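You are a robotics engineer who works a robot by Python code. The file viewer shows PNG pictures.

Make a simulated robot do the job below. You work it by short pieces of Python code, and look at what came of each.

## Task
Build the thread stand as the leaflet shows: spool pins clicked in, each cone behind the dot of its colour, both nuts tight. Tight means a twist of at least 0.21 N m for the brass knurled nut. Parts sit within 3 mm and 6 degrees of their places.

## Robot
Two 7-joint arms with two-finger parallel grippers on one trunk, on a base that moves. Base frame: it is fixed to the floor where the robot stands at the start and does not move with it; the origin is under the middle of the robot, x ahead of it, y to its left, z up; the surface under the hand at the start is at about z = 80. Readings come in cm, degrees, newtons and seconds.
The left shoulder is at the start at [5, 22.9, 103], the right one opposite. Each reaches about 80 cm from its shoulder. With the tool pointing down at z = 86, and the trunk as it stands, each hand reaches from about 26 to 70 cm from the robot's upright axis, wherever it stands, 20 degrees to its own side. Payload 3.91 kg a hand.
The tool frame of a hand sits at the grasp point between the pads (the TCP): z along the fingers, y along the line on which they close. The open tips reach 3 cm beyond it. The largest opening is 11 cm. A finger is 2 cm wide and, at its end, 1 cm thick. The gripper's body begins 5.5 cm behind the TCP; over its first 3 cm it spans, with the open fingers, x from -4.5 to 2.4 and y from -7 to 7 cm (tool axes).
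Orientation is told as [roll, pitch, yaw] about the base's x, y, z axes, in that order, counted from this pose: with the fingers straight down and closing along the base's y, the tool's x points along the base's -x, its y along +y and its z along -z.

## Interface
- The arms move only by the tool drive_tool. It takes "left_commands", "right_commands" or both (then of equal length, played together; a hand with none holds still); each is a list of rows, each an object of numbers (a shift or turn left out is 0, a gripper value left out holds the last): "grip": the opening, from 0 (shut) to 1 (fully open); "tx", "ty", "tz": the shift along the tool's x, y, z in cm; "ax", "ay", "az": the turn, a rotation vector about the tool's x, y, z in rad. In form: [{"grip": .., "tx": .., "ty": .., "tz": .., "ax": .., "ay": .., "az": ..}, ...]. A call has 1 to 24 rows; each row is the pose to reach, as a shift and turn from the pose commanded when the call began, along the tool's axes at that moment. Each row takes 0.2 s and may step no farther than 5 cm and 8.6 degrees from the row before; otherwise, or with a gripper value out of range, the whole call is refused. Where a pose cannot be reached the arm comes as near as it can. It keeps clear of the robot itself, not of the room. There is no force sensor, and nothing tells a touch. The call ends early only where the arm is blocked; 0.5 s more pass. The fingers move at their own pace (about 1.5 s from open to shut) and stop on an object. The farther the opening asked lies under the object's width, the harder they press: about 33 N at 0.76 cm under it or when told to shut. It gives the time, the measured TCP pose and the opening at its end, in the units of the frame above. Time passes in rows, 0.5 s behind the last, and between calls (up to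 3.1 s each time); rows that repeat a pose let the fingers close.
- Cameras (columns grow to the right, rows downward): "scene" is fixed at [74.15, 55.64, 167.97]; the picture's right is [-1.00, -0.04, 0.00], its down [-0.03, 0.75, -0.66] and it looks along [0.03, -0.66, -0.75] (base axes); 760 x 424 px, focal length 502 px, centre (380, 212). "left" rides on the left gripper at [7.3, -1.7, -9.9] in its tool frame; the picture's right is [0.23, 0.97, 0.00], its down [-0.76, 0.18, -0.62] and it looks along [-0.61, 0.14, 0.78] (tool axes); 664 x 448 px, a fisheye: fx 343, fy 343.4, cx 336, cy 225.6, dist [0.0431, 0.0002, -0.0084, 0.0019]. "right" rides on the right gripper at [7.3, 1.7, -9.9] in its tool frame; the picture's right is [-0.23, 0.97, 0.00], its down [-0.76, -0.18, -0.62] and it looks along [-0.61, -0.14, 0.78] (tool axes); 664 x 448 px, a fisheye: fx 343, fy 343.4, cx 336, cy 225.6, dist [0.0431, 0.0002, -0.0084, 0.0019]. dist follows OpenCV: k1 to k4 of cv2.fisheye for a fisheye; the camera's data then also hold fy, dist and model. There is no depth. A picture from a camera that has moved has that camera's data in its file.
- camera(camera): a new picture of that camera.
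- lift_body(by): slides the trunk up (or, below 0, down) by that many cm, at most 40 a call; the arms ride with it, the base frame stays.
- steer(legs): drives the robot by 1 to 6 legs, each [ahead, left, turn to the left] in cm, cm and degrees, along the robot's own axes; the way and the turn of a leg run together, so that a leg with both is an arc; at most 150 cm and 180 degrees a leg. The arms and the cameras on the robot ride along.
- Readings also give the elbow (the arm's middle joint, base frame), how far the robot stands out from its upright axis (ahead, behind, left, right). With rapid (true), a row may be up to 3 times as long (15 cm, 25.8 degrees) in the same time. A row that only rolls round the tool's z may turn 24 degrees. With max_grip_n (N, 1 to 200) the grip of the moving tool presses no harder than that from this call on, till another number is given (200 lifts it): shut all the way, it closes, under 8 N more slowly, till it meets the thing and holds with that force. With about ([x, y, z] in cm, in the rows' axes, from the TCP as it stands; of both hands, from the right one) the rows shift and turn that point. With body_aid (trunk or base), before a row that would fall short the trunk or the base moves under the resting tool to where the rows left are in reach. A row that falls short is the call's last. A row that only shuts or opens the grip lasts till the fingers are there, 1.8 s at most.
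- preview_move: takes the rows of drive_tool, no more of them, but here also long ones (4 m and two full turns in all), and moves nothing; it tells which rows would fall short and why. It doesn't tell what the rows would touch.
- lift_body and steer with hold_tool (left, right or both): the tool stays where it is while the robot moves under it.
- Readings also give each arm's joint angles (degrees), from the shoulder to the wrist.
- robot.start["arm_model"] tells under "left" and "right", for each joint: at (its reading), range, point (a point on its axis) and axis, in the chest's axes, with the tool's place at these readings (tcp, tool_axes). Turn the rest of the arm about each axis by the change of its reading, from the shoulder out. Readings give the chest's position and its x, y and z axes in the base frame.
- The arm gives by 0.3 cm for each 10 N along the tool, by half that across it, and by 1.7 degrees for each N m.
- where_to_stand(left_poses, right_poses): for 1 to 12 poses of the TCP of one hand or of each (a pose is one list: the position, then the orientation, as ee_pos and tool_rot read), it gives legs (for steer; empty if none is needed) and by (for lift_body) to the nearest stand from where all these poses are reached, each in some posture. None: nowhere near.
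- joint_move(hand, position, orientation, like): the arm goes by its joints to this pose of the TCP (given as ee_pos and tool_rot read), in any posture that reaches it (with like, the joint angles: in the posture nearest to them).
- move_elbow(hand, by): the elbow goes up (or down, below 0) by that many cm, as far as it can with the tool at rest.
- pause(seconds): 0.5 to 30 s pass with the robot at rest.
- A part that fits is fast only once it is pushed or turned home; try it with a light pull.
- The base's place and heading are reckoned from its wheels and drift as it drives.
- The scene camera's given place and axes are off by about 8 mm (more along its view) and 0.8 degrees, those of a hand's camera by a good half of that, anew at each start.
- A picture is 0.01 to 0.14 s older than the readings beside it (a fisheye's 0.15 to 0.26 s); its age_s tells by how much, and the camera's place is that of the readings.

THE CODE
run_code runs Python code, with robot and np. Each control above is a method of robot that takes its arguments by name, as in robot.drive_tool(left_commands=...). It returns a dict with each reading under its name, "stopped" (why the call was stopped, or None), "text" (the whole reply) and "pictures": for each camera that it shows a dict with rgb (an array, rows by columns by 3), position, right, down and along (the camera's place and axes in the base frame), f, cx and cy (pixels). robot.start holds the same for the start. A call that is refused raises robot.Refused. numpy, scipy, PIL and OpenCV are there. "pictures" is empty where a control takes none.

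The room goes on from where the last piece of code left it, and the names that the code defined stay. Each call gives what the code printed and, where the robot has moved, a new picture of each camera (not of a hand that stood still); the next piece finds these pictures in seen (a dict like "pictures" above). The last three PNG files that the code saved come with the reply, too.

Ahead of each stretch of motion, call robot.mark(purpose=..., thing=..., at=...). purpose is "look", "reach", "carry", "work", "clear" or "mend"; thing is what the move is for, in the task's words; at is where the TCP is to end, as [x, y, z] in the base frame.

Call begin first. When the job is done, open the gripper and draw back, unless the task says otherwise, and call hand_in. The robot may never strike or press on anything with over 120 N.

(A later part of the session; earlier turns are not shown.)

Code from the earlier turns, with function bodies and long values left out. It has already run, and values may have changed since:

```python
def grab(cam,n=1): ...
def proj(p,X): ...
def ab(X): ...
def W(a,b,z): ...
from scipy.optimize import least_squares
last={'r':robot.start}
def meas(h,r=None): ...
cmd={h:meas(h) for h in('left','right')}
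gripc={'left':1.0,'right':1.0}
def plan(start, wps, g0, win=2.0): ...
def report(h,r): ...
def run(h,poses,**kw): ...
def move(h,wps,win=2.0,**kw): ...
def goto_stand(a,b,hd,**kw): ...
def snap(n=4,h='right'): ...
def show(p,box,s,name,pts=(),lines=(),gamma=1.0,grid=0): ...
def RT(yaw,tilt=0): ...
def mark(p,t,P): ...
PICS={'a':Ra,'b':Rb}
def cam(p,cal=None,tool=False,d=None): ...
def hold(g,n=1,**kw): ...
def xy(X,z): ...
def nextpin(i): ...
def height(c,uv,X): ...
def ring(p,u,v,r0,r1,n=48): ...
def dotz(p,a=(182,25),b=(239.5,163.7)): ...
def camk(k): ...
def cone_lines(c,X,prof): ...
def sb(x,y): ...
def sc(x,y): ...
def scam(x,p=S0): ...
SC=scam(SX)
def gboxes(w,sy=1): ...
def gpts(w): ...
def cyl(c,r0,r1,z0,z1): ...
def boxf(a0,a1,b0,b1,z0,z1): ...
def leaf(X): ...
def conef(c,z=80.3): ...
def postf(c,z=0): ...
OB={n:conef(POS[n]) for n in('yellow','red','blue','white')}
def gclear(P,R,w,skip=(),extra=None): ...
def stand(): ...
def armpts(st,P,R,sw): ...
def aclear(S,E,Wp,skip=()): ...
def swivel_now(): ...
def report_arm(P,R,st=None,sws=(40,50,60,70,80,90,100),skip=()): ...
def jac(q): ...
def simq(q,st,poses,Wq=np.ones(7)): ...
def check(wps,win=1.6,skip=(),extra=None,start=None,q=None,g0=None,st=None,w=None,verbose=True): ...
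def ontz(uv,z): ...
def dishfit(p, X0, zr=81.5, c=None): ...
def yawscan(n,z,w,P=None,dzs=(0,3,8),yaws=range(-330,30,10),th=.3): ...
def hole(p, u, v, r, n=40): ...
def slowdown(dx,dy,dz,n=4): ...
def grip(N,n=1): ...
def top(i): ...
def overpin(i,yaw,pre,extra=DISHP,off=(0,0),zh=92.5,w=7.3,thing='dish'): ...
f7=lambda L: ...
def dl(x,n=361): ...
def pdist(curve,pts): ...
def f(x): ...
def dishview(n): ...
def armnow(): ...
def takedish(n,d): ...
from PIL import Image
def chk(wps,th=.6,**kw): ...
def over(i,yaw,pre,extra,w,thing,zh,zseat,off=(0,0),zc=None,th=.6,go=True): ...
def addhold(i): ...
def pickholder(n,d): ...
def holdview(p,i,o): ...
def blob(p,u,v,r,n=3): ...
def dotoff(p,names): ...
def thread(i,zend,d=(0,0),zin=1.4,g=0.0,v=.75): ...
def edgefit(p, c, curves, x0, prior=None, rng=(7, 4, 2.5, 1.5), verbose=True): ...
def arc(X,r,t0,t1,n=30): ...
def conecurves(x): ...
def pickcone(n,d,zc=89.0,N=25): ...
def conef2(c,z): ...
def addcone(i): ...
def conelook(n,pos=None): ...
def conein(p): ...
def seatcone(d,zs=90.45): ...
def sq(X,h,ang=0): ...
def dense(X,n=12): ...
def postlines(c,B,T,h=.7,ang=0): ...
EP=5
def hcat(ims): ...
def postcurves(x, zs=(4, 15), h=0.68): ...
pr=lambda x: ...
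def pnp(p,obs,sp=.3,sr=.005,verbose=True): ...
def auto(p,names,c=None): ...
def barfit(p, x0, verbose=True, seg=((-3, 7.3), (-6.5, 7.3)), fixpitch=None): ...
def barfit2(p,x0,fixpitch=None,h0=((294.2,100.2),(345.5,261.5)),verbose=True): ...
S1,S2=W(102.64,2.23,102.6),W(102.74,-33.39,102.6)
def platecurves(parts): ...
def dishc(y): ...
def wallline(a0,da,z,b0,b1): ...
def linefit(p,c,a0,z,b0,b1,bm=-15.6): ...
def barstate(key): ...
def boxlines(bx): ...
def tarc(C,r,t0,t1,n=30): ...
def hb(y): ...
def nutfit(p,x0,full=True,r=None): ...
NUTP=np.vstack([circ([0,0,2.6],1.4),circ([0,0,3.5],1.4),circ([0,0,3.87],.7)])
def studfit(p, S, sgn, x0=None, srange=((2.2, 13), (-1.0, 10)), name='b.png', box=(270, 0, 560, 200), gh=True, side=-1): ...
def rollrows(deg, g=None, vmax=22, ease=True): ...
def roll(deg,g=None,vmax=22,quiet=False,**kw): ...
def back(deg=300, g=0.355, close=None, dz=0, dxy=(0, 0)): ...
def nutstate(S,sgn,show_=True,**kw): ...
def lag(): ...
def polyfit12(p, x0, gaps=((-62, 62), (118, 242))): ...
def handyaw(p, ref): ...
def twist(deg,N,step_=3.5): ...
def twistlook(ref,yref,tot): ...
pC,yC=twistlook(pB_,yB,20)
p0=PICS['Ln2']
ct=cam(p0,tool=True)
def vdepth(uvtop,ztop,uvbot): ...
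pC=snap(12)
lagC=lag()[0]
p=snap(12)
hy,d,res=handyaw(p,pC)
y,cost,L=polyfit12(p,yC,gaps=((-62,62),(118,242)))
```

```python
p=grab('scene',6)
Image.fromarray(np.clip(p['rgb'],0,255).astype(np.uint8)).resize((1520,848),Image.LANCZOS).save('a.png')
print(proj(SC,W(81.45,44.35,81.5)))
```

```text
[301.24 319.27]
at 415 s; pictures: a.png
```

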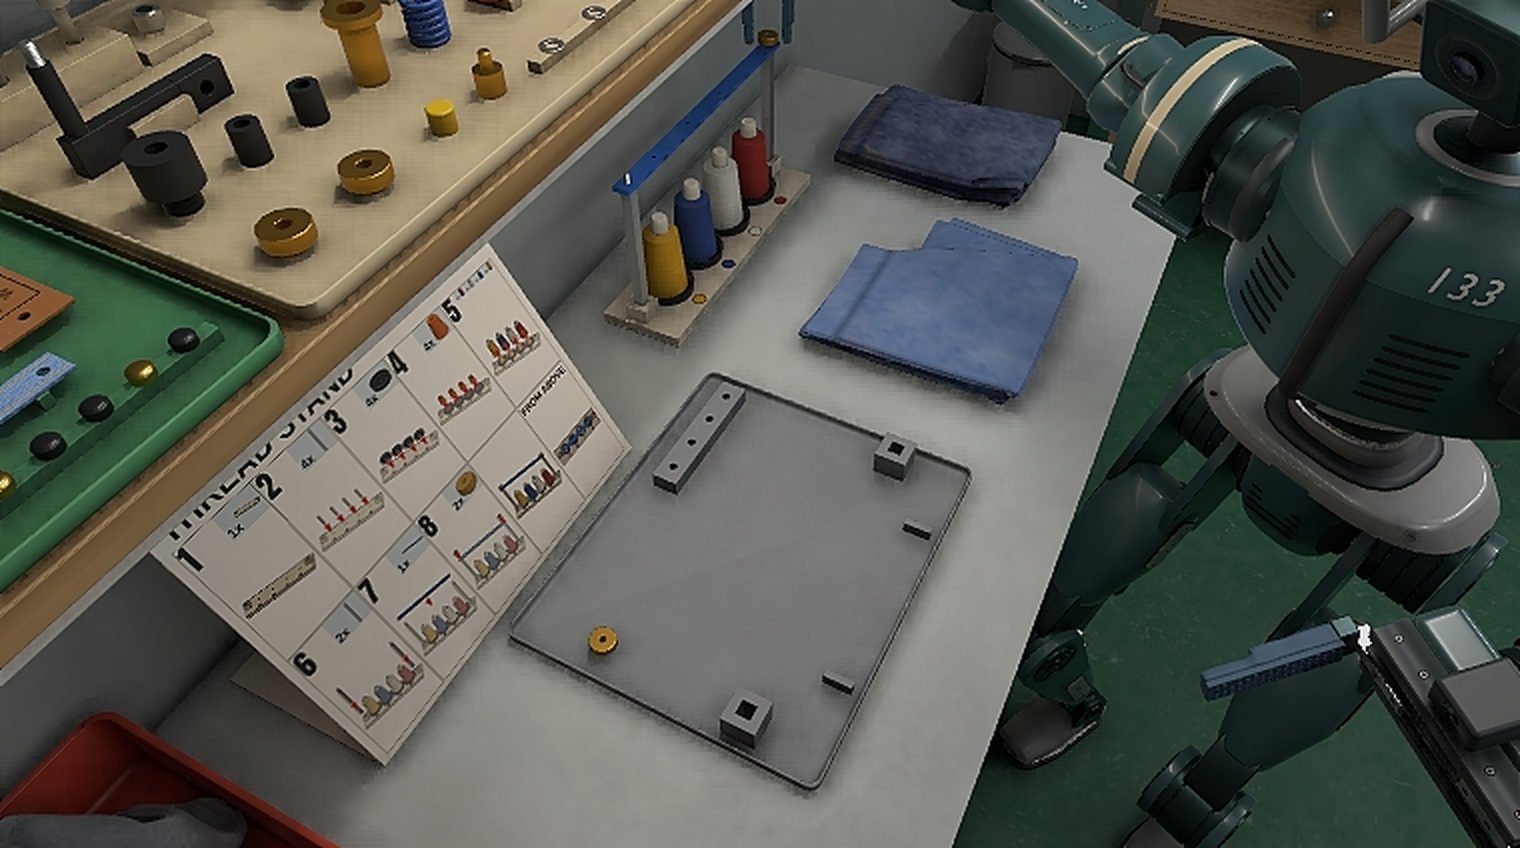

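```python
P0,R0=cmd['right'];a0=ab(P0)
EP=6
w1=[dict(P=W(a0[0],a0[1],106.6),v=1.6),dict(P=W(96.5,-31,106.3),v=3.0),dict(P=W(88,-20,100),R=RT(-75)),dict(P=W(86,-5,96),R=RT(-90))]
o=check(w1,skip=['s2','Bar','P2'])
st=stand();st2=(25.25,11,61.6,st[3])
# hand after the step
dP=W(0.05,15.4,0)
w2=[dict(P=W(82.5,38,91),R=RT(-90)),dict(P=W(81.45,44.35,86.5),v=3)]
o2=check(w2,start=(o['start'][0]+dP,o['start'][1]),q=o['q'],st=st2,g0=.36,skip=['nut1'])
for P,R,g in plan(cmd['right'],w1,.355,1.6): print(ab(P),gclear(P,R,3.9))
```

```text
13 rows; hand (3.84, 'shelf', 2) arm (3.2, 'shelf', 2) joint margin (17, 0) reach 60.3 end q [ 62. 108. -71. 109. -85.  80. -26.] elbow [ 71.2 -30.7 120.1]
11 rows; hand (3.37, 'rim', 10) arm (8.1, 'shelf', 0) joint margin (24, 6) reach 53.2 end q [  68.   43.  -71.   67. -106.   87.   -7.] elbow [ 75.8  14.9 107.6]
[102.86 -33.54 105.47] (1.28, 'Bar')
[102.12 -33.25 106.34] (1.21, 'P2')
[ 99.89 -32.35 106.46] (1.12, 'P2')
[ 97.43 -31.23 106.23] (2.25, 'Bar')
[ 95.05 -29.1  105.21] (3.48, 'Bar')
[ 92.83 -26.25 103.58] (5.52, 'Bar')
[ 90.62 -23.39 101.94] (7.22, 'Bar')
[ 88.63 -20.41 100.38] (8.28, 'Bar')
[ 87.59 -16.9   99.17] (8.67, 'Bar')
[ 87.11 -13.3   98.21] (8.87, 'Bar')
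[86.6 -9.5 97.2] (9.25, 'Bar')
[86.16 -6.19 96.32] (9.71, 'Bar')
[86. -5. 96.] (9.9, 'Bar')
at 415 s; pictures: none, as the robot has not moved
```

```python
OB['nut2']=[cyl((a0[0],a0[1]),1.4,1.4,101.2,102.6)]
w1=[dict(P=W(a0[0],a0[1],106.7),v=1.1),dict(n=.4),dict(P=W(96.5,-31,106.5),v=3.0),dict(P=W(88,-20,100),R=RT(-75)),dict(P=W(86,-5,96),R=RT(-90))]
for P,R,g in plan(cmd['right'],w1,.355,1.6)[:6]: print(ab(P),gclear(P,R,3.9))
chk(w1,th=.3)
mark('clear','knurled nut (right)',W(86,-5,96))
move('right',w1,win=1.6)
mark('reach','knurled nut (left)',W(81.45,44.35,83.8))
goto_stand(25.25,11,61.6)
report('right',last['r'])
```

```text
[102.86 -33.54 105.33] (0.55, 'nut2')
[102.86 -33.54 106.19] (0.8, 'nut2')
[102.12 -33.25 106.65] (1.05, 'nut2')
[ 99.89 -32.35 106.61] (1.01, 'nut2')
[ 97.3  -31.14 106.38] (2.44, 'Bar')
[ 94.95 -28.98 105.31] (3.6, 'Bar')
14 rows; hand (0.55, 'nut2', 0) arm (3.0, 'shelf', 2) joint margin (16, 1) reach 60.4 end q [ 66. 107. -74. 109. -86.  81. -26.] elbow [ 71.2 -30.8 119.6]
t=418.2 right abz=[85.93 -4.78 96.08] rpy=[-0.1, -0.2, -114.2] w=3.94 err(abz)=[-0.07  0.22  0.08] erot=[-0.14  0.17 -0.  ] q=[59.1, 107.0, -68.7, 108.7, -84.4, 79.5, -25.4] elbow=[ 71.6  -30.68 120.17] chest=[ 25.2   -4.75 116.03] stop=None
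stand [25.47 11.13] 61.5 None
t=419.9 right abz=[85.98 10.32 96.  ] rpy=[-0.2, -0.2, -114.5] w=3.94 err(abz)=[0. 0. 0.] erot=[0. 0. 0.] q=[59.1, 107.0, -68.7, 108.7, -84.3, 79.5, -25.4] elbow=[ 71.41 -15.64 120.34] chest=[ 25.27  10.8  115.94] stop=None
at 420 s; pictures: scene, right, left
```

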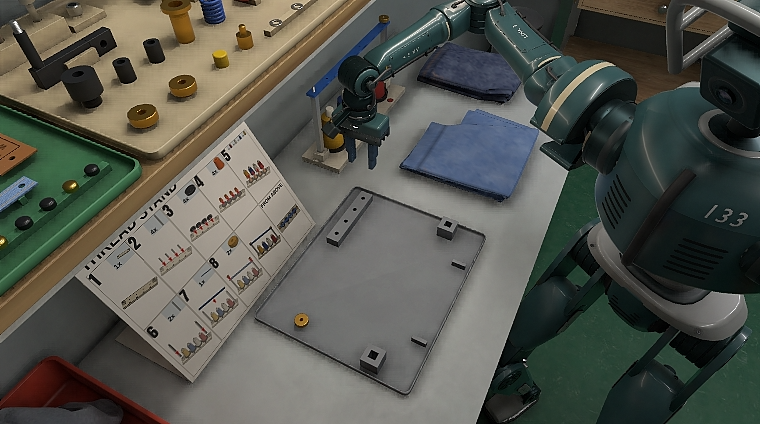

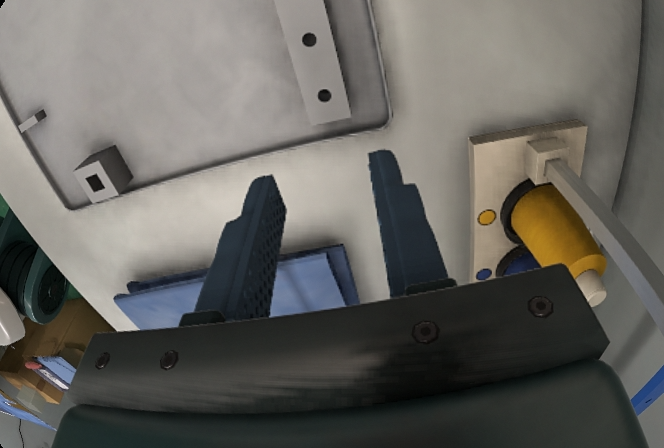

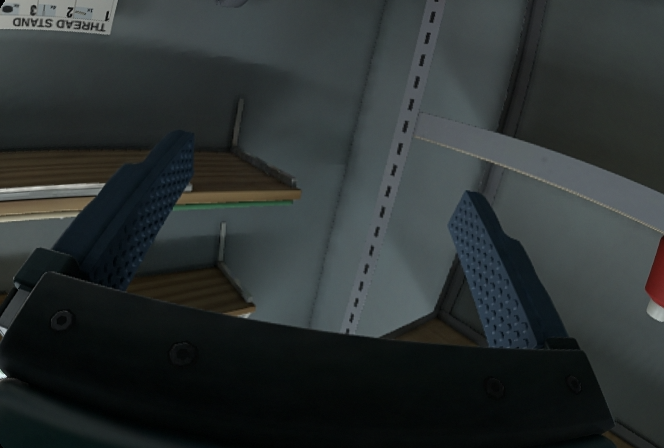

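```python
w2=[dict(P=W(82.3,38,90.5),R=RT(-90),g=.38),dict(P=W(81.45,44.35,86.2),v=3),dict(n=.6)]
chk(w2,skip=['nut1'])
move('right',w2,win=1.6)
p=snap(6);c=cam(p)
show(p,(230,60,430,230),5,'a.png',grid=10,gamma=.8,pts=[proj(c,W(81.45,44.35,81.5))])
print(c['R'].T@(W(81.45,44.35,81.5)-c['P']))
```

```text
12 rows; hand (3.15, 'rim', 11) arm (7.7, 'shelf', 0) joint margin (23, 6) reach 53.1 end q [  66.   43.  -68.   67. -108.   88.   -7.] elbow [ 75.9  14.9 106.9]
t=423.0 right abz=[81.41 44.28 86.27] rpy=[0.0, 0.0, -114.5] w=4.21 err(abz)=[-0.04 -0.07  0.07] erot=[ 0.   0.  -0.3] q=[66.6, 41.9, -68.5, 65.8, -107.9, 87.8, -7.3] elbow=[ 75.6   15.02 106.98] chest=[ 25.26  10.83 115.92] stop=None
[0.03 0.01 4.69]
at 423 s; pictures: scene, right, a.png
```

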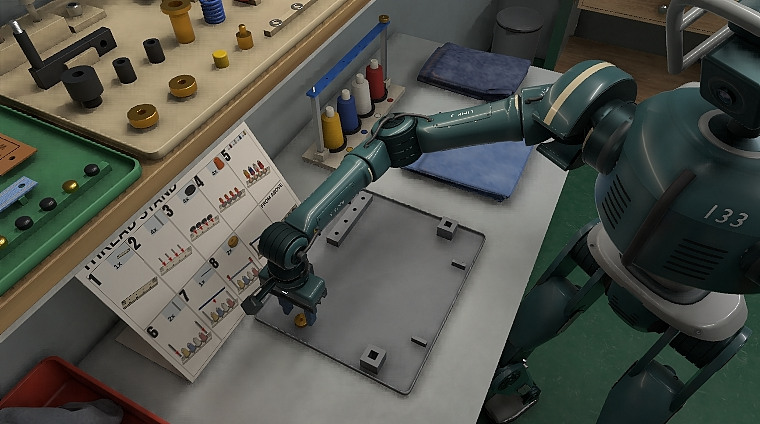

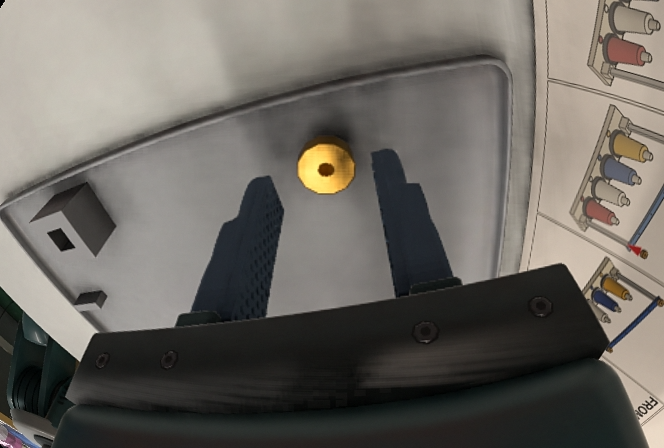

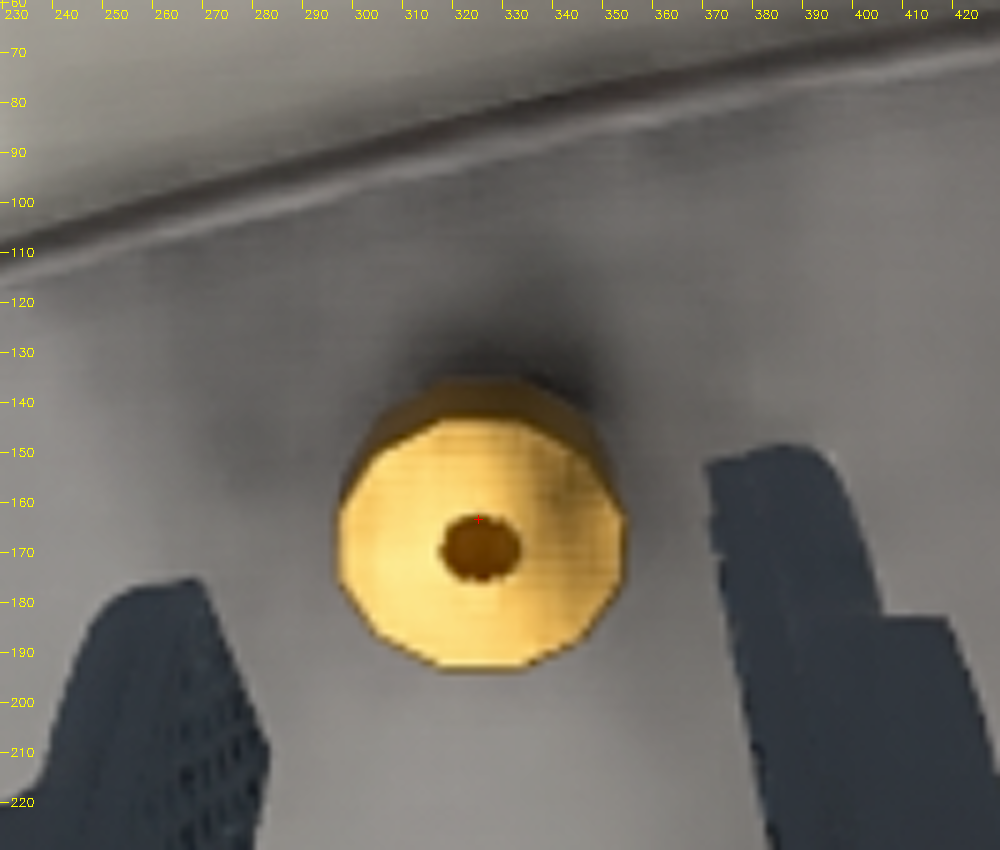

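```python
y,L=nutfit(p,[-.3,0,4.7,1.36],full=True)
print(y)
y12,cost,L12=polyfit12(p,y[:3],gaps=((0,180),(180,360)))
print(y12,cost)
show(p,(280,125,375,205),10,'a.png',grid=10,gamma=.8,lines=L12)
print(ab(c['P']+c['R']@y[:3]),ab(c['P']+c['R']@y12[:3]), ab(c['P']))
```

```text
fit [-0.29 -0.06  4.7   1.33] med res 0.2
[-0.29 -0.06  4.7   1.33]
[-0.52 -0.13  5.13  0.13] 0.12939352901920498
[81.38 44.03 81.49] [81.31 43.8  81.06] [81.45 44.32 86.19]
at 423 s; pictures: a.png
```

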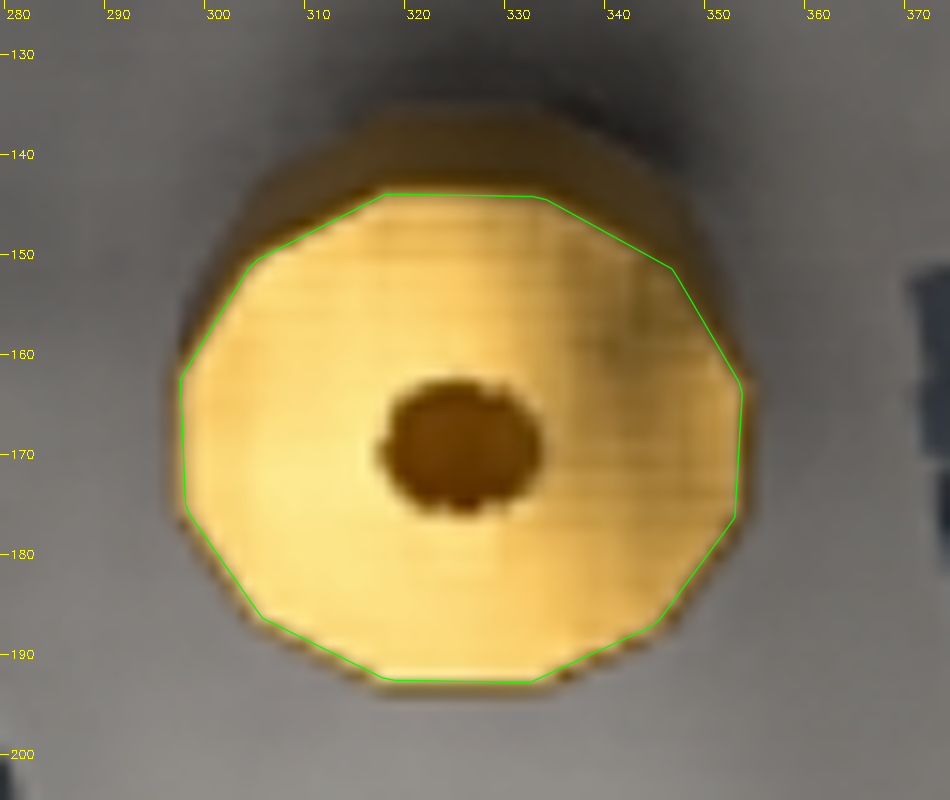

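```python
pH=p;yH=y.copy()
P0,R0=cmd['right'];Pm,Rm=meas('right')
N=c['P']+c['R']@np.array([-.32,-.07,4.76])
tgt=xy(P0+(N-c['P']),83.8)
w=[dict(P=xy(tgt,85.3),R=RT(-75),w=7.5),dict(P=tgt,v=1.2),dict(n=.6)]
chk(w,skip=['nut1'],th=.3)
move('right',w,win=1.4)
p=snap(6);c=cam(p)
y,L=nutfit(p,[0,0,2.35,1.33],full=False)
print(y,ab(c['P']+c['R']@y[:3]))
y12,cost,L12=polyfit12(p,y[:3]);print(y12,cost)
show(p,(270,130,385,240),8,'a.png',grid=10,gamma=.8,lines=L12)
```

```text
6 rows; hand (1.69, 'rim', 4) arm (14.6, 'leaflet', 4) joint margin (27, 0) reach 53.3 end q [  65.   43.  -70.   66. -108.   85.  -22.] elbow [ 75.7  14.7 106.2]
t=424.4 right abz=[81.45 43.93 83.79] rpy=[-0.1, -0.2, -99.5] w=4.21 err(abz)=[ 0.08 -0.1  -0.01] erot=[-0.18  0.13 -0.3 ] q=[64.9, 41.7, -70.2, 64.6, -107.9, 84.6, -22.8] elbow=[ 75.35  14.52 106.84] chest=[ 25.27  10.83 115.92] stop=None
fit [0.21 0.06 2.35 1.32] med res 0.22
[0.21 0.06 2.35 1.32] [81.44 44.11 81.31]
[-0.06 -0.02  2.82 15.83] 0.21476075247307805
at 424 s; pictures: scene, right, a.png
```

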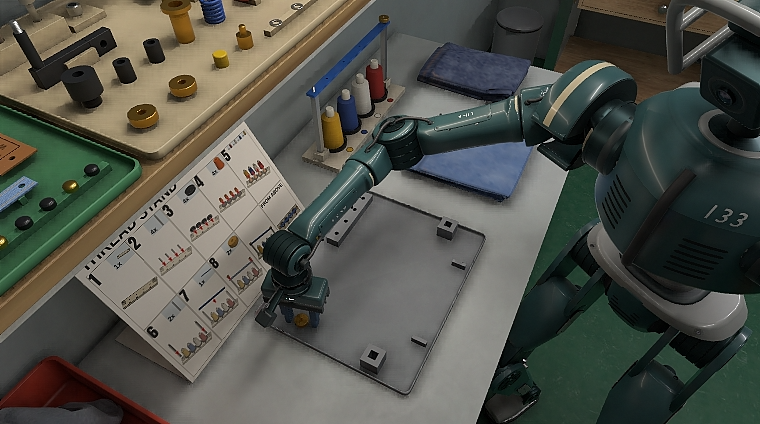

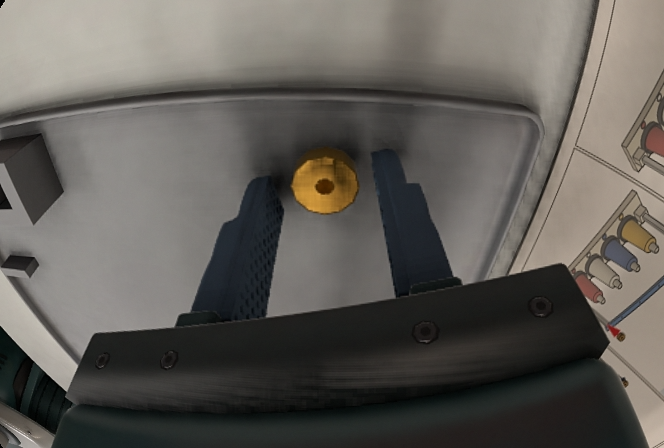

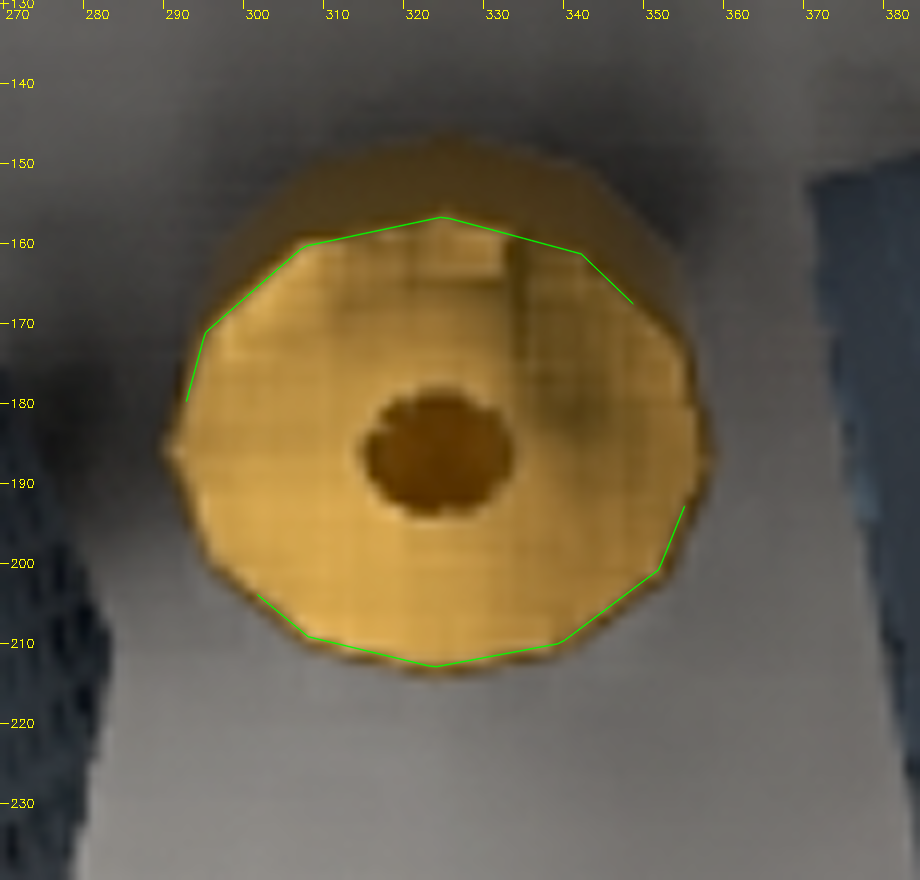

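```python
cH=cam(pH);ctH=cam(pH,tool=True);ct=cam(p,tool=True)
u1=proj(ctH,yH[:3]);u2=proj(ct,y[:3])
s=least_squares(lambda X:np.concatenate([proj(cH,X)-u1,proj(c,X)-u2]),N)
print(ab(s.x),s.fun,c['R'].T@(s.x-c['P']),ab(c['P']))
print(last['r']['right_gripper_width'])
for z in(2.3,2.4,2.5,2.6,2.7): print(z,ontz(u2,z))
```

```text
[81.39 43.96 81.17] [ 0.78 -1.98 -1.03  1.5 ] [ 0.07 -0.02  2.49] [81.43 43.9  83.66]
4.21
2.3 [0.24 0.07 2.3 ]
2.4 [0.18 0.05 2.4 ]
2.5 [0.12 0.03 2.5 ]
2.6 [0.07 0.02 2.6 ]
2.7 [ 0.01 -0.    2.7 ]
at 424 s; pictures: none, as the robot has not moved
```

```python
P0,R0=cmd['right'];P1_=P0+R0@np.array([.09,0,.17])
run('right',[(P1_,R0,.36),(P1_,R0,0.0)],max_grip_n=45)
p=snap(4);y,L=nutfit(p,[0,0,2.35,1.33],full=False,r=1.35);print(y)
mark('carry','knurled nut (left)',xy(S1,105.3))
run('right',[(P1_+[0,0,.6],R0,0.),(P1_+[0,0,2.0],R0,0.),(P1_+[0,0,2.3],R0,0.)])
p=snap(6);y2,L=nutfit(p,[0,0,2.35,1.33],full=False,r=1.35);print(y2)
show(p,(270,130,385,240),8,'a.png',grid=10,gamma=.8,lines=L)
```

```text
t=425.3 right abz=[81.47 43.97 83.61] rpy=[0.0, -0.2, -99.3] w=2.61 err(abz)=[ 0.13 -0.14 -0.02] erot=[-0.2   0.03 -0.1 ] q=[64.9, 41.5, -70.2, 64.3, -107.9, 84.4, -23.1] elbow=[ 75.42  15.03 106.39] chest=[ 25.26  10.83 115.92] stop=None
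fit [-0.05 -0.09  2.28  1.35] med res 0.38
[-0.05 -0.09  2.28  1.35]
t=426.4 right abz=[81.5  44.03 85.88] rpy=[0.0, -0.2, -99.3] w=2.61 err(abz)=[ 0.15 -0.09 -0.05] erot=[-0.2   0.03 -0.1 ] q=[66.8, 42.4, -69.7, 66.2, -107.2, 87.0, -22.5] elbow=[ 75.8   14.71 106.96] chest=[ 25.27  10.84 115.92] stop=None
fit [-0.08 -0.08  2.31  1.35] med res 0.33
[-0.08 -0.08  2.31  1.35]
at 426 s; pictures: scene, right, a.png
```

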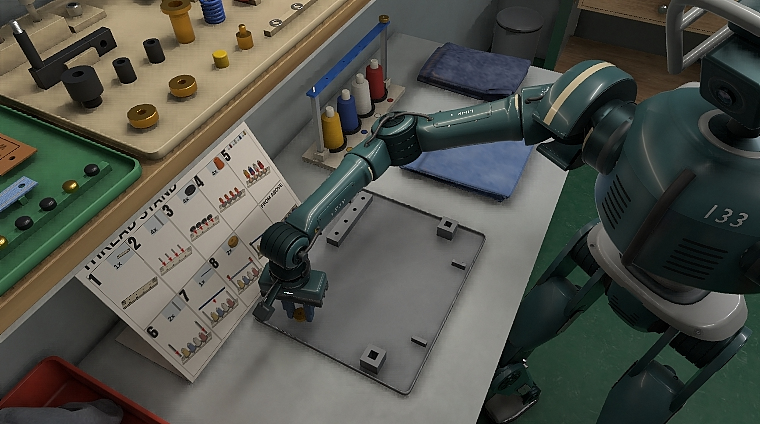

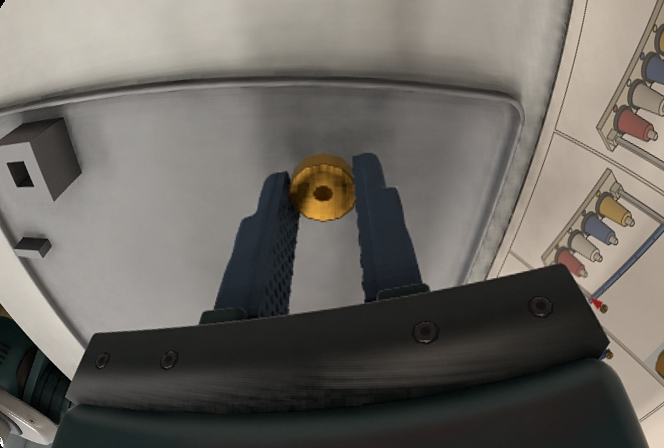

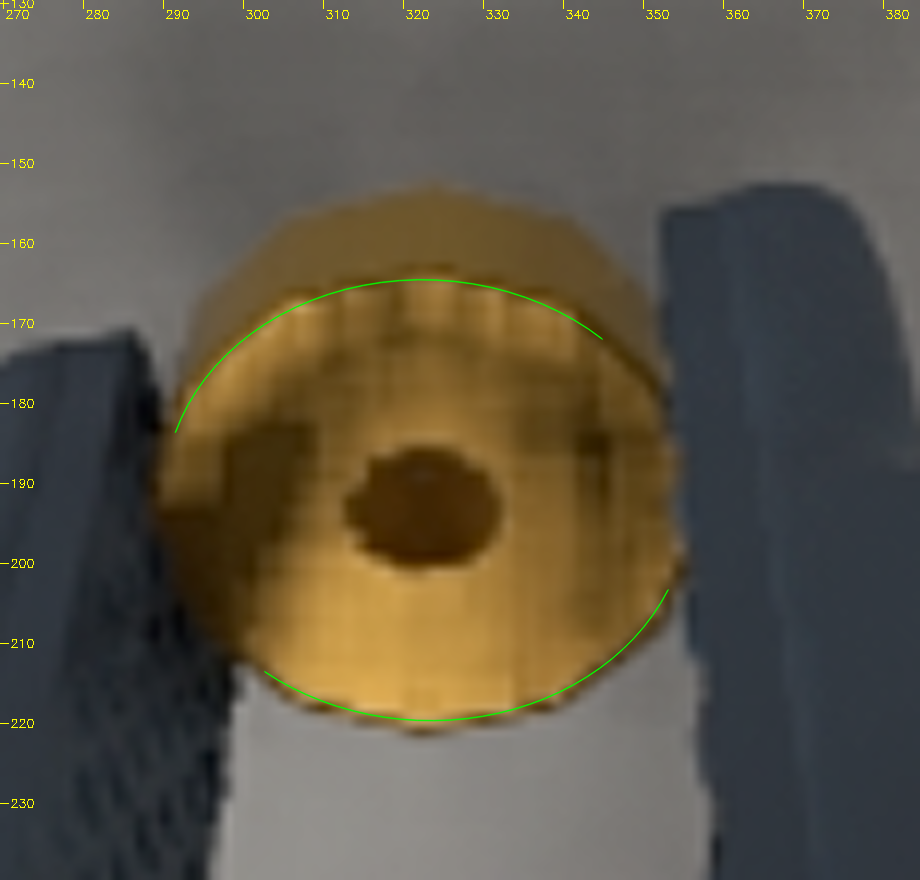

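```python
NUT1=y2[:3].copy()
NP1=NUTP+np.array([NUT1[0],NUT1[1],NUT1[2]-2.6])
OB.pop('nut1',None)
print(ab(S1))
for yw in (0,5,10,15):
    w=[dict(P=W(82,36,91),R=RT(-65)),dict(P=W(88,12,101.5),R=RT(-20)),dict(P=W(96,4,106.9),R=RT(yw)),dict(P=xy(S1,106.9),v=2.5),dict(n=.6)]
    o=check(w,extra=NP1,w=2.7,skip=['s1'])
P=xy(S1,105.3)
for yw in range(10,-301,-30): print(yw,gclear(P,RT(yw),3.9,skip=['P1','Bar','s1']))
```

```text
[102.64   2.23 102.6 ]
17 rows; hand (0.47, 'P1', 16) arm (2.8, 'shelf', 13) joint margin (6, 15) reach 55.6 end q [  70.   90.  -48.   57. -103.  109. -154.] elbow [ 76.1  -8.5 116.7]
17 rows; hand (0.47, 'P1', 16) arm (2.8, 'shelf', 13) joint margin (6, 15) reach 55.6 end q [  70.   90.  -48.   57. -103.  109. -159.] elbow [ 76.1  -8.5 116.7]
18 rows; hand (0.47, 'P1', 17) arm (2.8, 'shelf', 14) joint margin (6, 16) reach 55.6 end q [  70.   90.  -48.   57. -103.  109. -164.] elbow [ 76.1  -8.5 116.7]
19 rows; hand (0.46, 'P1', 16) arm (2.8, 'shelf', 15) joint margin (3, 17) reach 55.6 end q [  71.   90.  -48.   57. -103.  109. -169.] elbow [ 76.1  -8.5 116.7]
10 (5.0, 'shelf')
-20 (5.0, 'shelf')
-50 (5.0, 'shelf')
-80 (5.0, 'shelf')
-110 (4.57, 'wall')
-140 (1.55, 'wall')
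-170 (1.16, 'wall')
-200 (2.42, 'wall')
-230 (5.0, 'shelf')
-260 (5.0, 'shelf')
-290 (5.0, 'shelf')
at 426 s; pictures: none, as the robot has not moved
```

```python
w=[dict(P=W(82,36,91),R=RT(-65)),dict(P=W(88,12,101.5),R=RT(-20)),dict(P=W(96,4,106.9),R=RT(3)),dict(P=xy(S1,106.9),v=2.5),dict(n=.6)]
chk(w,extra=NP1,w=2.7,skip=['s1'],th=.4)
move('right',w,win=1.6)
p=snap(8);c=cam(p)
print(proj(c,xy(S1,101.2)),proj(c,xy(S1,101.2)+W(0,-13,0)))
show(p,(60,60,460,300),3,'a.png',grid=20,gamma=.7,pts=[proj(c,xy(S1,101.2)),proj(c,xy(S1,102.55)),proj(c,xy(S1,101.2)+W(0,-5.8,0))])
```

```text
17 rows; hand (0.47, 'P1', 16) arm (2.8, 'shelf', 13) joint margin (6, 15) reach 55.6 end q [  70.   90.  -48.   57. -103.  109. -157.] elbow [ 76.1  -8.5 116.7]
t=430.0 right abz=[102.57   2.05 106.81] rpy=[0.0, 0.0, -21.1] w=2.61 err(abz)=[-0.07 -0.18 -0.09] erot=[0.  0.  0.1] q=[70.9, 89.4, -48.3, 56.1, -103.1, 108.4, -157.2] elbow=[ 75.93  -8.68 116.55] chest=[ 25.39  10.9  116.24] stop=None
[329.26 156.02] [116.45 201.1 ]
at 430 s; pictures: scene, right, a.png
```

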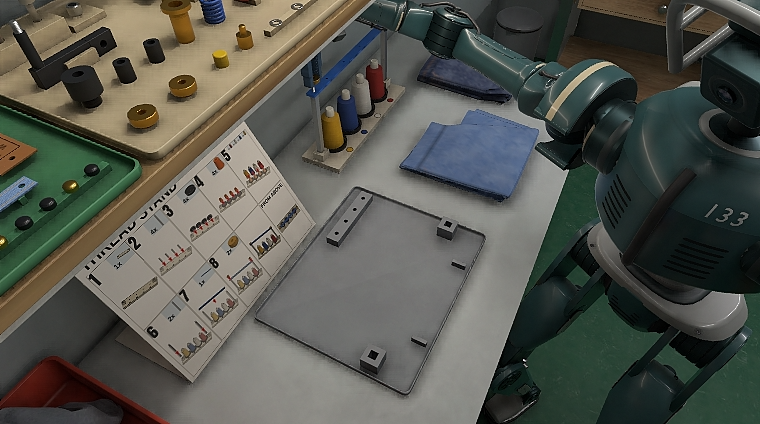

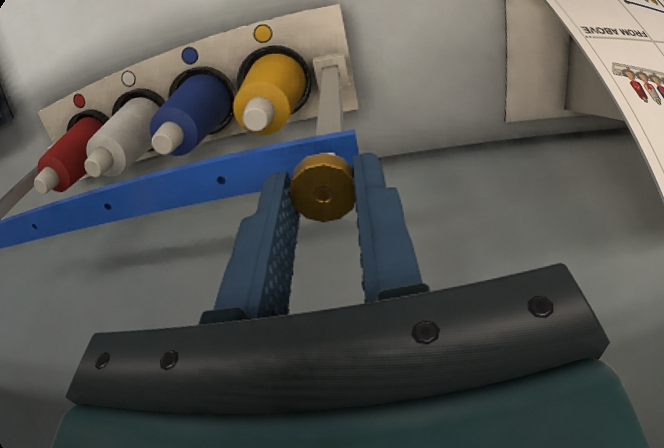

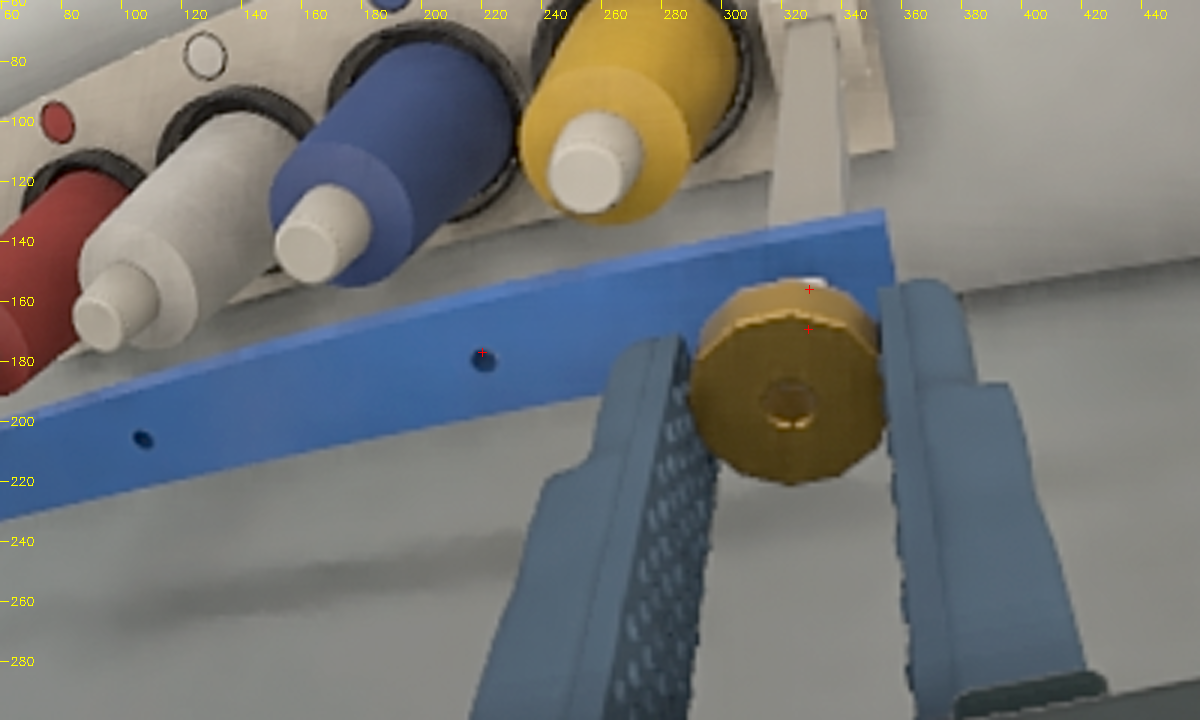

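```python
ys=studfit(p,S1,-1,srange=((3.4,13),(-1.0,10)),box=(140,110,380,240))
yn,L=nutfit(p,[*NUT1,1.35],full=False,r=1.35);print(yn)
ct=cam(p,tool=True)
show(p,(290,120,370,230),8,'a.png',grid=10,gamma=.8,lines=[proj(ct,tarc(ys,.3,0,359,60)),proj(ct,tarc(ys+[0,0,-1.35,0],.3,0,359,60))]+L)
```

```text
fit [-0.23  0.12  5.54 -0.12] med res 0.11
stud (tool) [-0.23  0.12  5.54] predicted [-0.07  0.16  5.56] stud abz [102.8    2.19 101.22]
fit [ 0.   -0.04  2.08  1.35] med res 0.28
[ 0.   -0.04  2.08  1.35]
at 430 s; pictures: b.png, a.png
```

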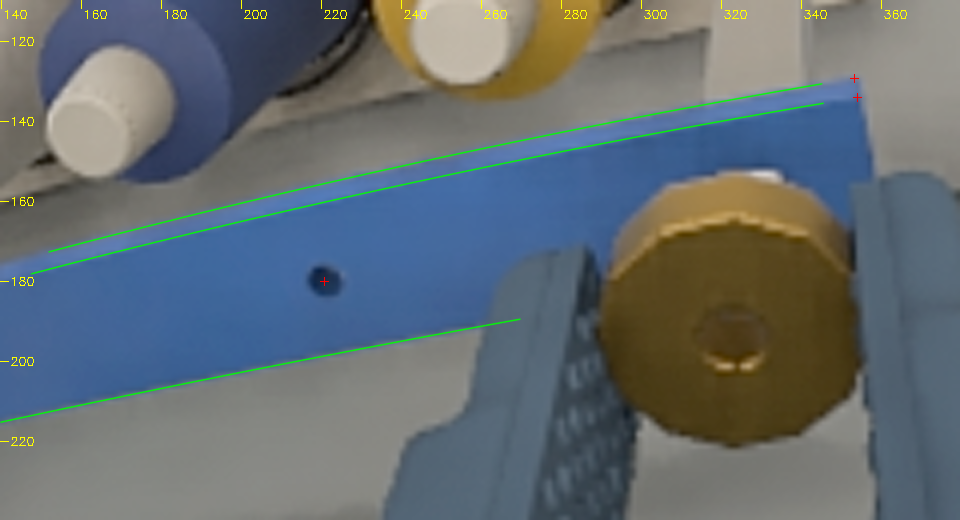

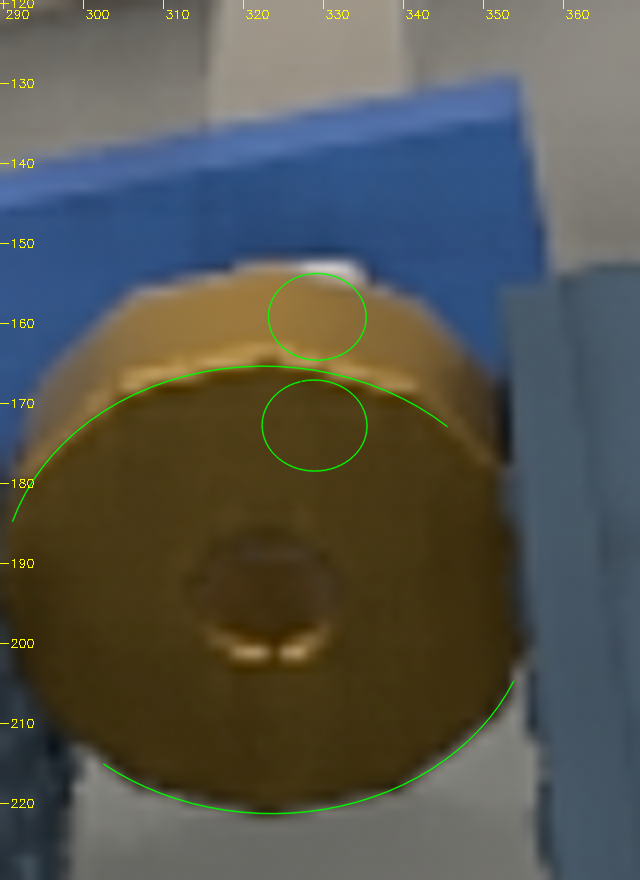

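```python
NUT1=np.array([-.07,-.07,2.29])
P0,R0=cmd['right'];d=R0@np.array([ys[0]-NUT1[0],ys[1]-NUT1[1],0]);d[2]=0
P1_=P0+d+[0,0,-.42]
run('right',[(P0+d+[0,0,-.2],R0,0.),(P1_,R0,0.),(P1_,R0,0.)])
p=snap(8)
ys=studfit(p,S1,-1,srange=((3.6,13),(-1.0,10)),box=(140,110,380,240))
yn,L=nutfit(p,[*NUT1,1.35],full=False,r=1.35);print(yn)
```

```text
t=430.7 right abz=[102.87   2.39 106.48] rpy=[0.0, -0.1, -21.2] w=2.61 err(abz)=[ 0.08 -0.04  0.  ] erot=[-0.04 -0.09  0.  ] q=[70.6, 88.9, -48.4, 55.5, -103.3, 107.8, -157.3] elbow=[ 76.29  -8.38 116.81] chest=[ 25.4   10.9  116.24] stop=None
fit [ 0.04 -0.14  5.23 -0.15] med res 0.15
stud (tool) [ 0.04 -0.14  5.23] predicted [ 0.18 -0.16  5.18] stud abz [102.78   2.27 101.15]
fit [-0.   -0.04  2.09  1.35] med res 0.29
[-0.   -0.04  2.09  1.35]
at 431 s; pictures: scene, right, b.png
```

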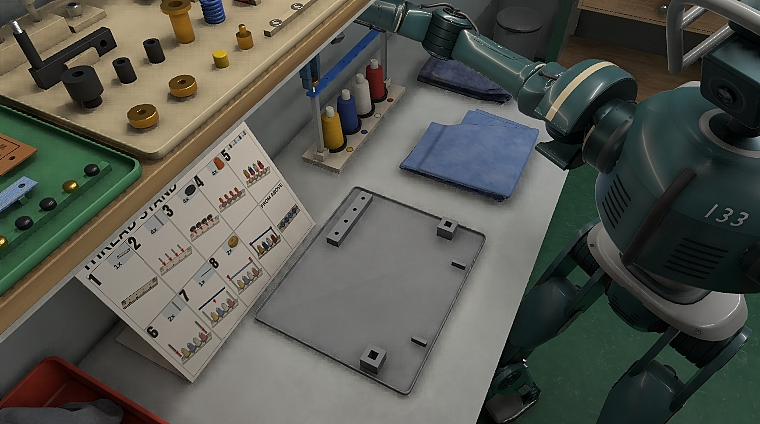

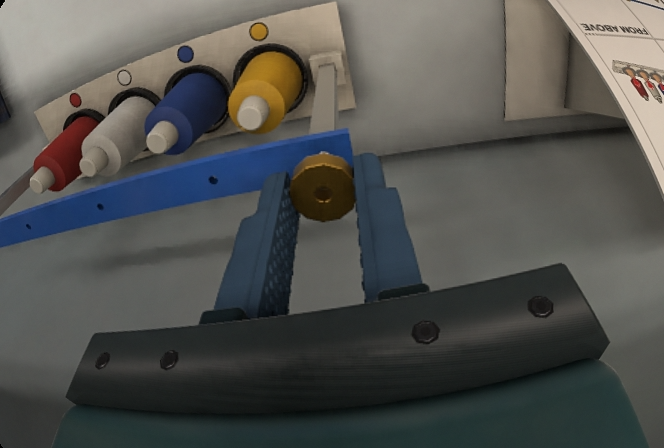

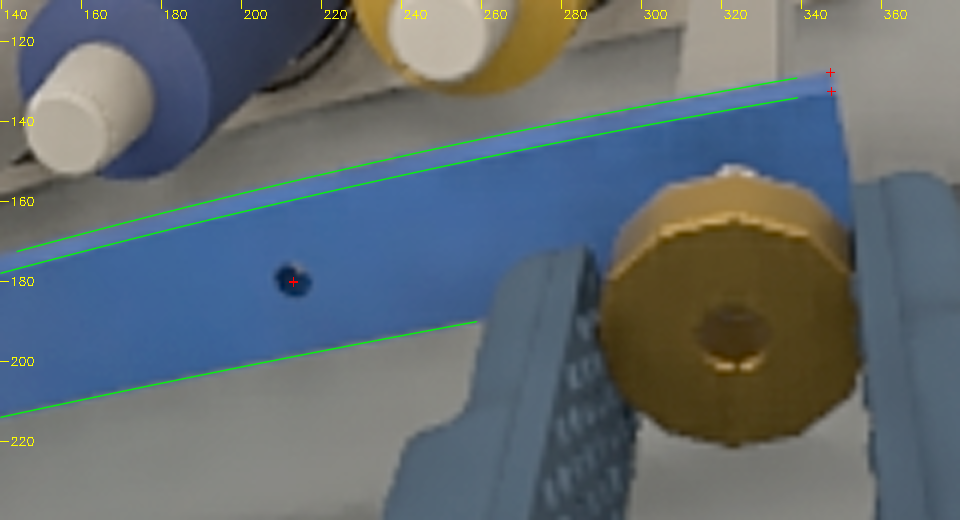

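```python
P0,R0=cmd['right'];d=R0@np.array([.07,-.06,0]);d[2]=0
P1_=P0+d+[0,0,-.65]
run('right',[(P0+d+[0,0,-.1],R0,0.),(P0+d+[0,0,-.4],R0,0.),(P1_,R0,0.),(P1_,R0,0.)])
p=snap(8)
ys=studfit(p,S1,-1,srange=((3.6,13),(-1.0,10)),box=(140,110,380,240))
yn,L=nutfit(p,[*NUT1,1.35],full=False,r=1.35);print(yn)
```

```text
t=431.6 right abz=[102.9    2.28 105.81] rpy=[0.0, -0.1, -21.2] w=2.61 err(abz)=[ 0.17 -0.08 -0.02] erot=[-0.04 -0.09  0.  ] q=[69.1, 89.9, -49.7, 56.4, -101.0, 106.0, -156.7] elbow=[ 75.79  -8.92 116.73] chest=[ 25.4   10.9  116.24] stop=None
fit [-0.05 -0.05  4.6  -0.15] med res 0.1
stud (tool) [-0.05 -0.05  4.6 ] predicted [ 0.12 -0.    4.54] stud abz [102.81   2.2  101.14]
fit [-0.   -0.05  2.09  1.35] med res 0.3
[-0.   -0.05  2.09  1.35]
at 432 s; pictures: scene, right, b.png
```

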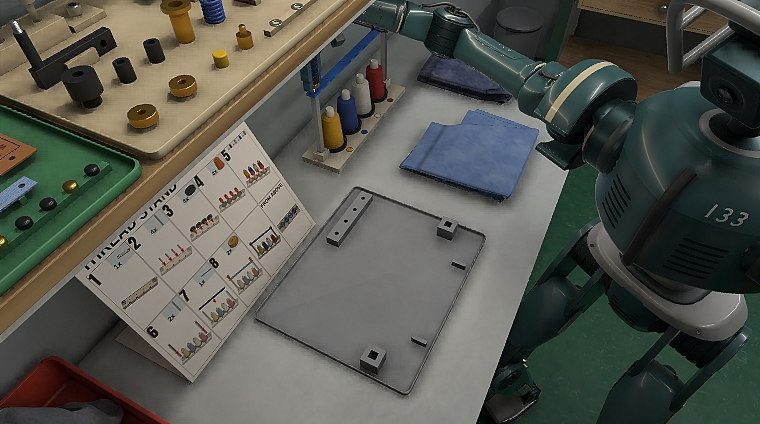

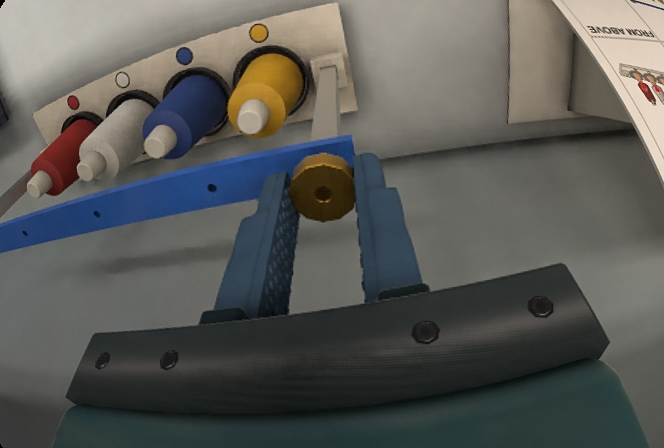

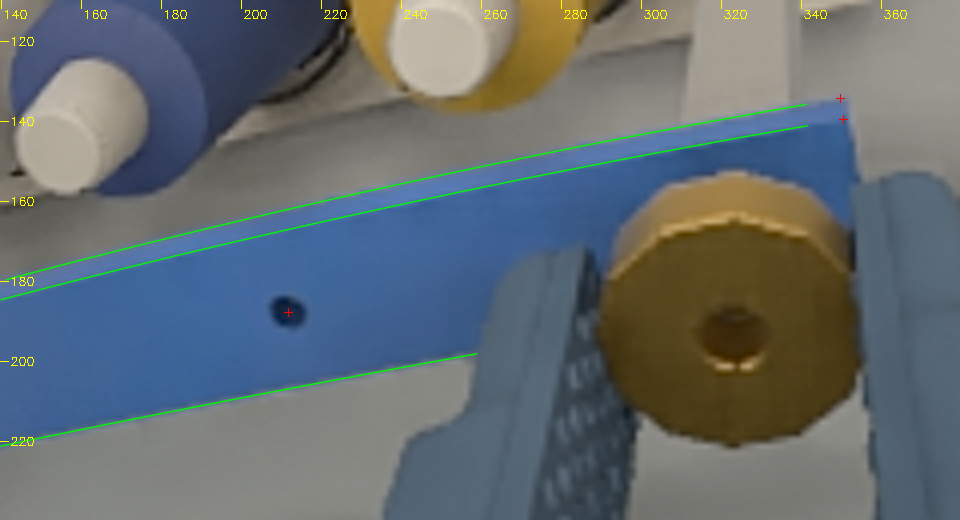

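```python
P0,R0=cmd['right'];P1_=P0+[0,0,-.75]
run('right',[(P0+[0,0,-.3],R0,0.),(P0+[0,0,-.55],R0,0.),(P1_,R0,0.),(P1_,R0,0.)])
p=snap(8)
ys=studfit(p,S1,-1,srange=((3.6,13),(-1.0,10)),box=(140,110,380,240))
yn,L=nutfit(p,[*NUT1,1.35],full=False,r=1.35);print(yn)
```

```text
t=432.5 right abz=[102.73   2.19 105.09] rpy=[0.0, -0.1, -21.2] w=2.61 err(abz)=[ 0.   -0.17  0.01] erot=[-0.04 -0.09  0.  ] q=[68.0, 90.4, -50.6, 56.9, -99.6, 104.5, -156.4] elbow=[ 75.95  -8.92 116.86] chest=[ 25.38  10.9  116.24] stop=None
fit [-0.01 -0.04  3.81 -0.08] med res 0.1
stud (tool) [-0.01 -0.04  3.81] predicted [-0.01 -0.02  3.82] stud abz [102.64   2.21 101.21]
fit [-0.01 -0.04  2.09  1.35] med res 0.28
[-0.01 -0.04  2.09  1.35]
at 433 s; pictures: scene, right, b.png
```

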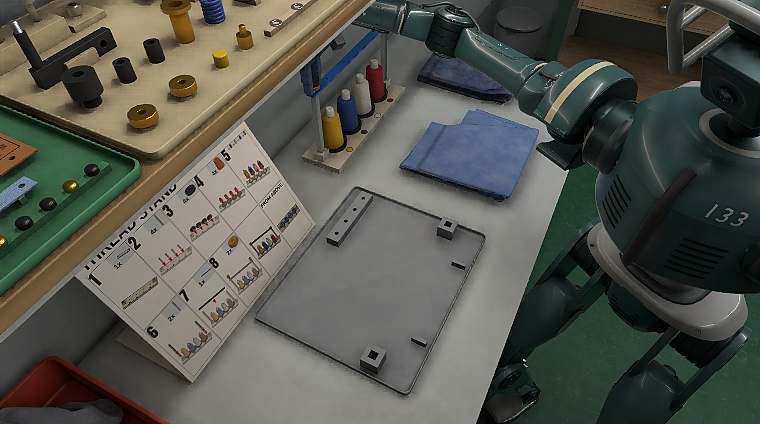

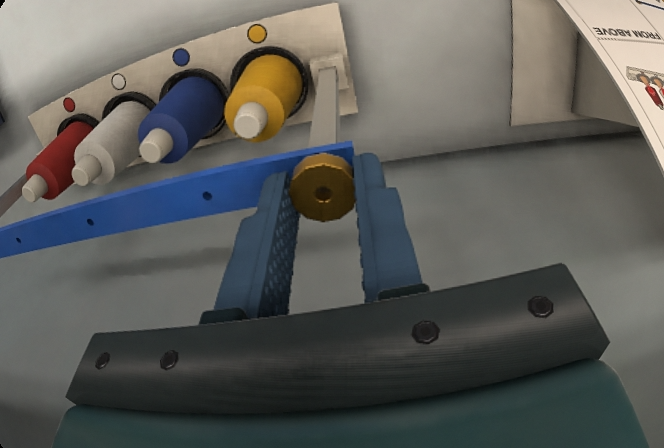

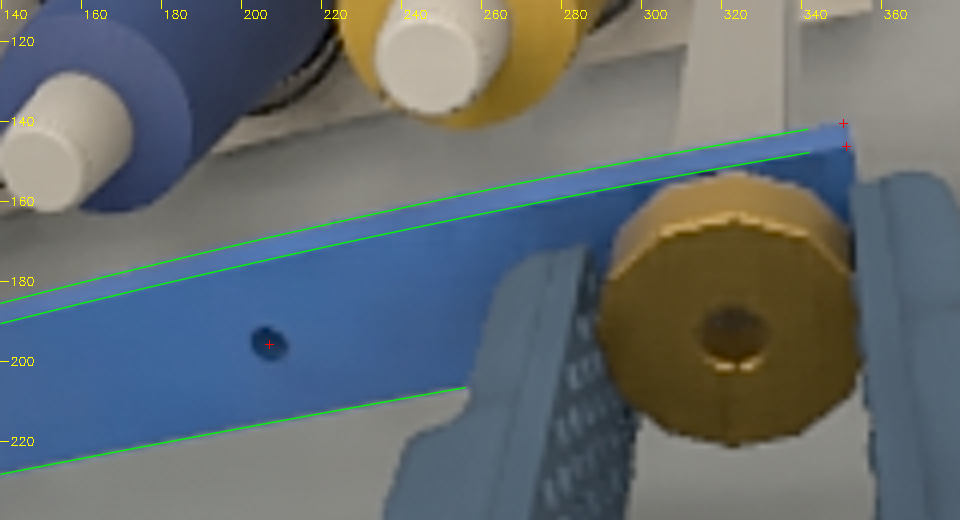

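```python
P0,R0=cmd['right'];P1_=P0+[0,0,-.35]
run('right',[(P0+[0,0,-.2],R0,0.),(P1_,R0,0.),(P1_,R0,0.)])
p=snap(8)
ys=studfit(p,S1,-1,srange=((3.6,13),(1.0,10)),box=(140,110,380,240))
yn,L=nutfit(p,[*NUT1,1.35],full=False,r=1.35);print(yn)
```

```text
t=433.2 right abz=[102.68   2.23 105.01] rpy=[0.1, -0.4, -21.2] w=2.61 err(abz)=[-0.04 -0.13  0.28] erot=[-0.05 -0.41  0.  ] q=[67.7, 90.7, -50.7, 57.2, -99.1, 104.1, -156.2] elbow=[ 75.83  -9.18 116.78] chest=[ 25.21  10.9  115.98] stop=None
fit [-0.01 -0.03  3.79 -0.04] med res 0.11
stud (tool) [-0.01 -0.03  3.79] predicted [ 0.06 -0.02  3.8 ] stud abz [102.71   2.22 101.2 ]
fit [-0.   -0.05  2.09  1.35] med res 0.29
[-0.   -0.05  2.09  1.35]
at 433 s; pictures: scene, b.png
```

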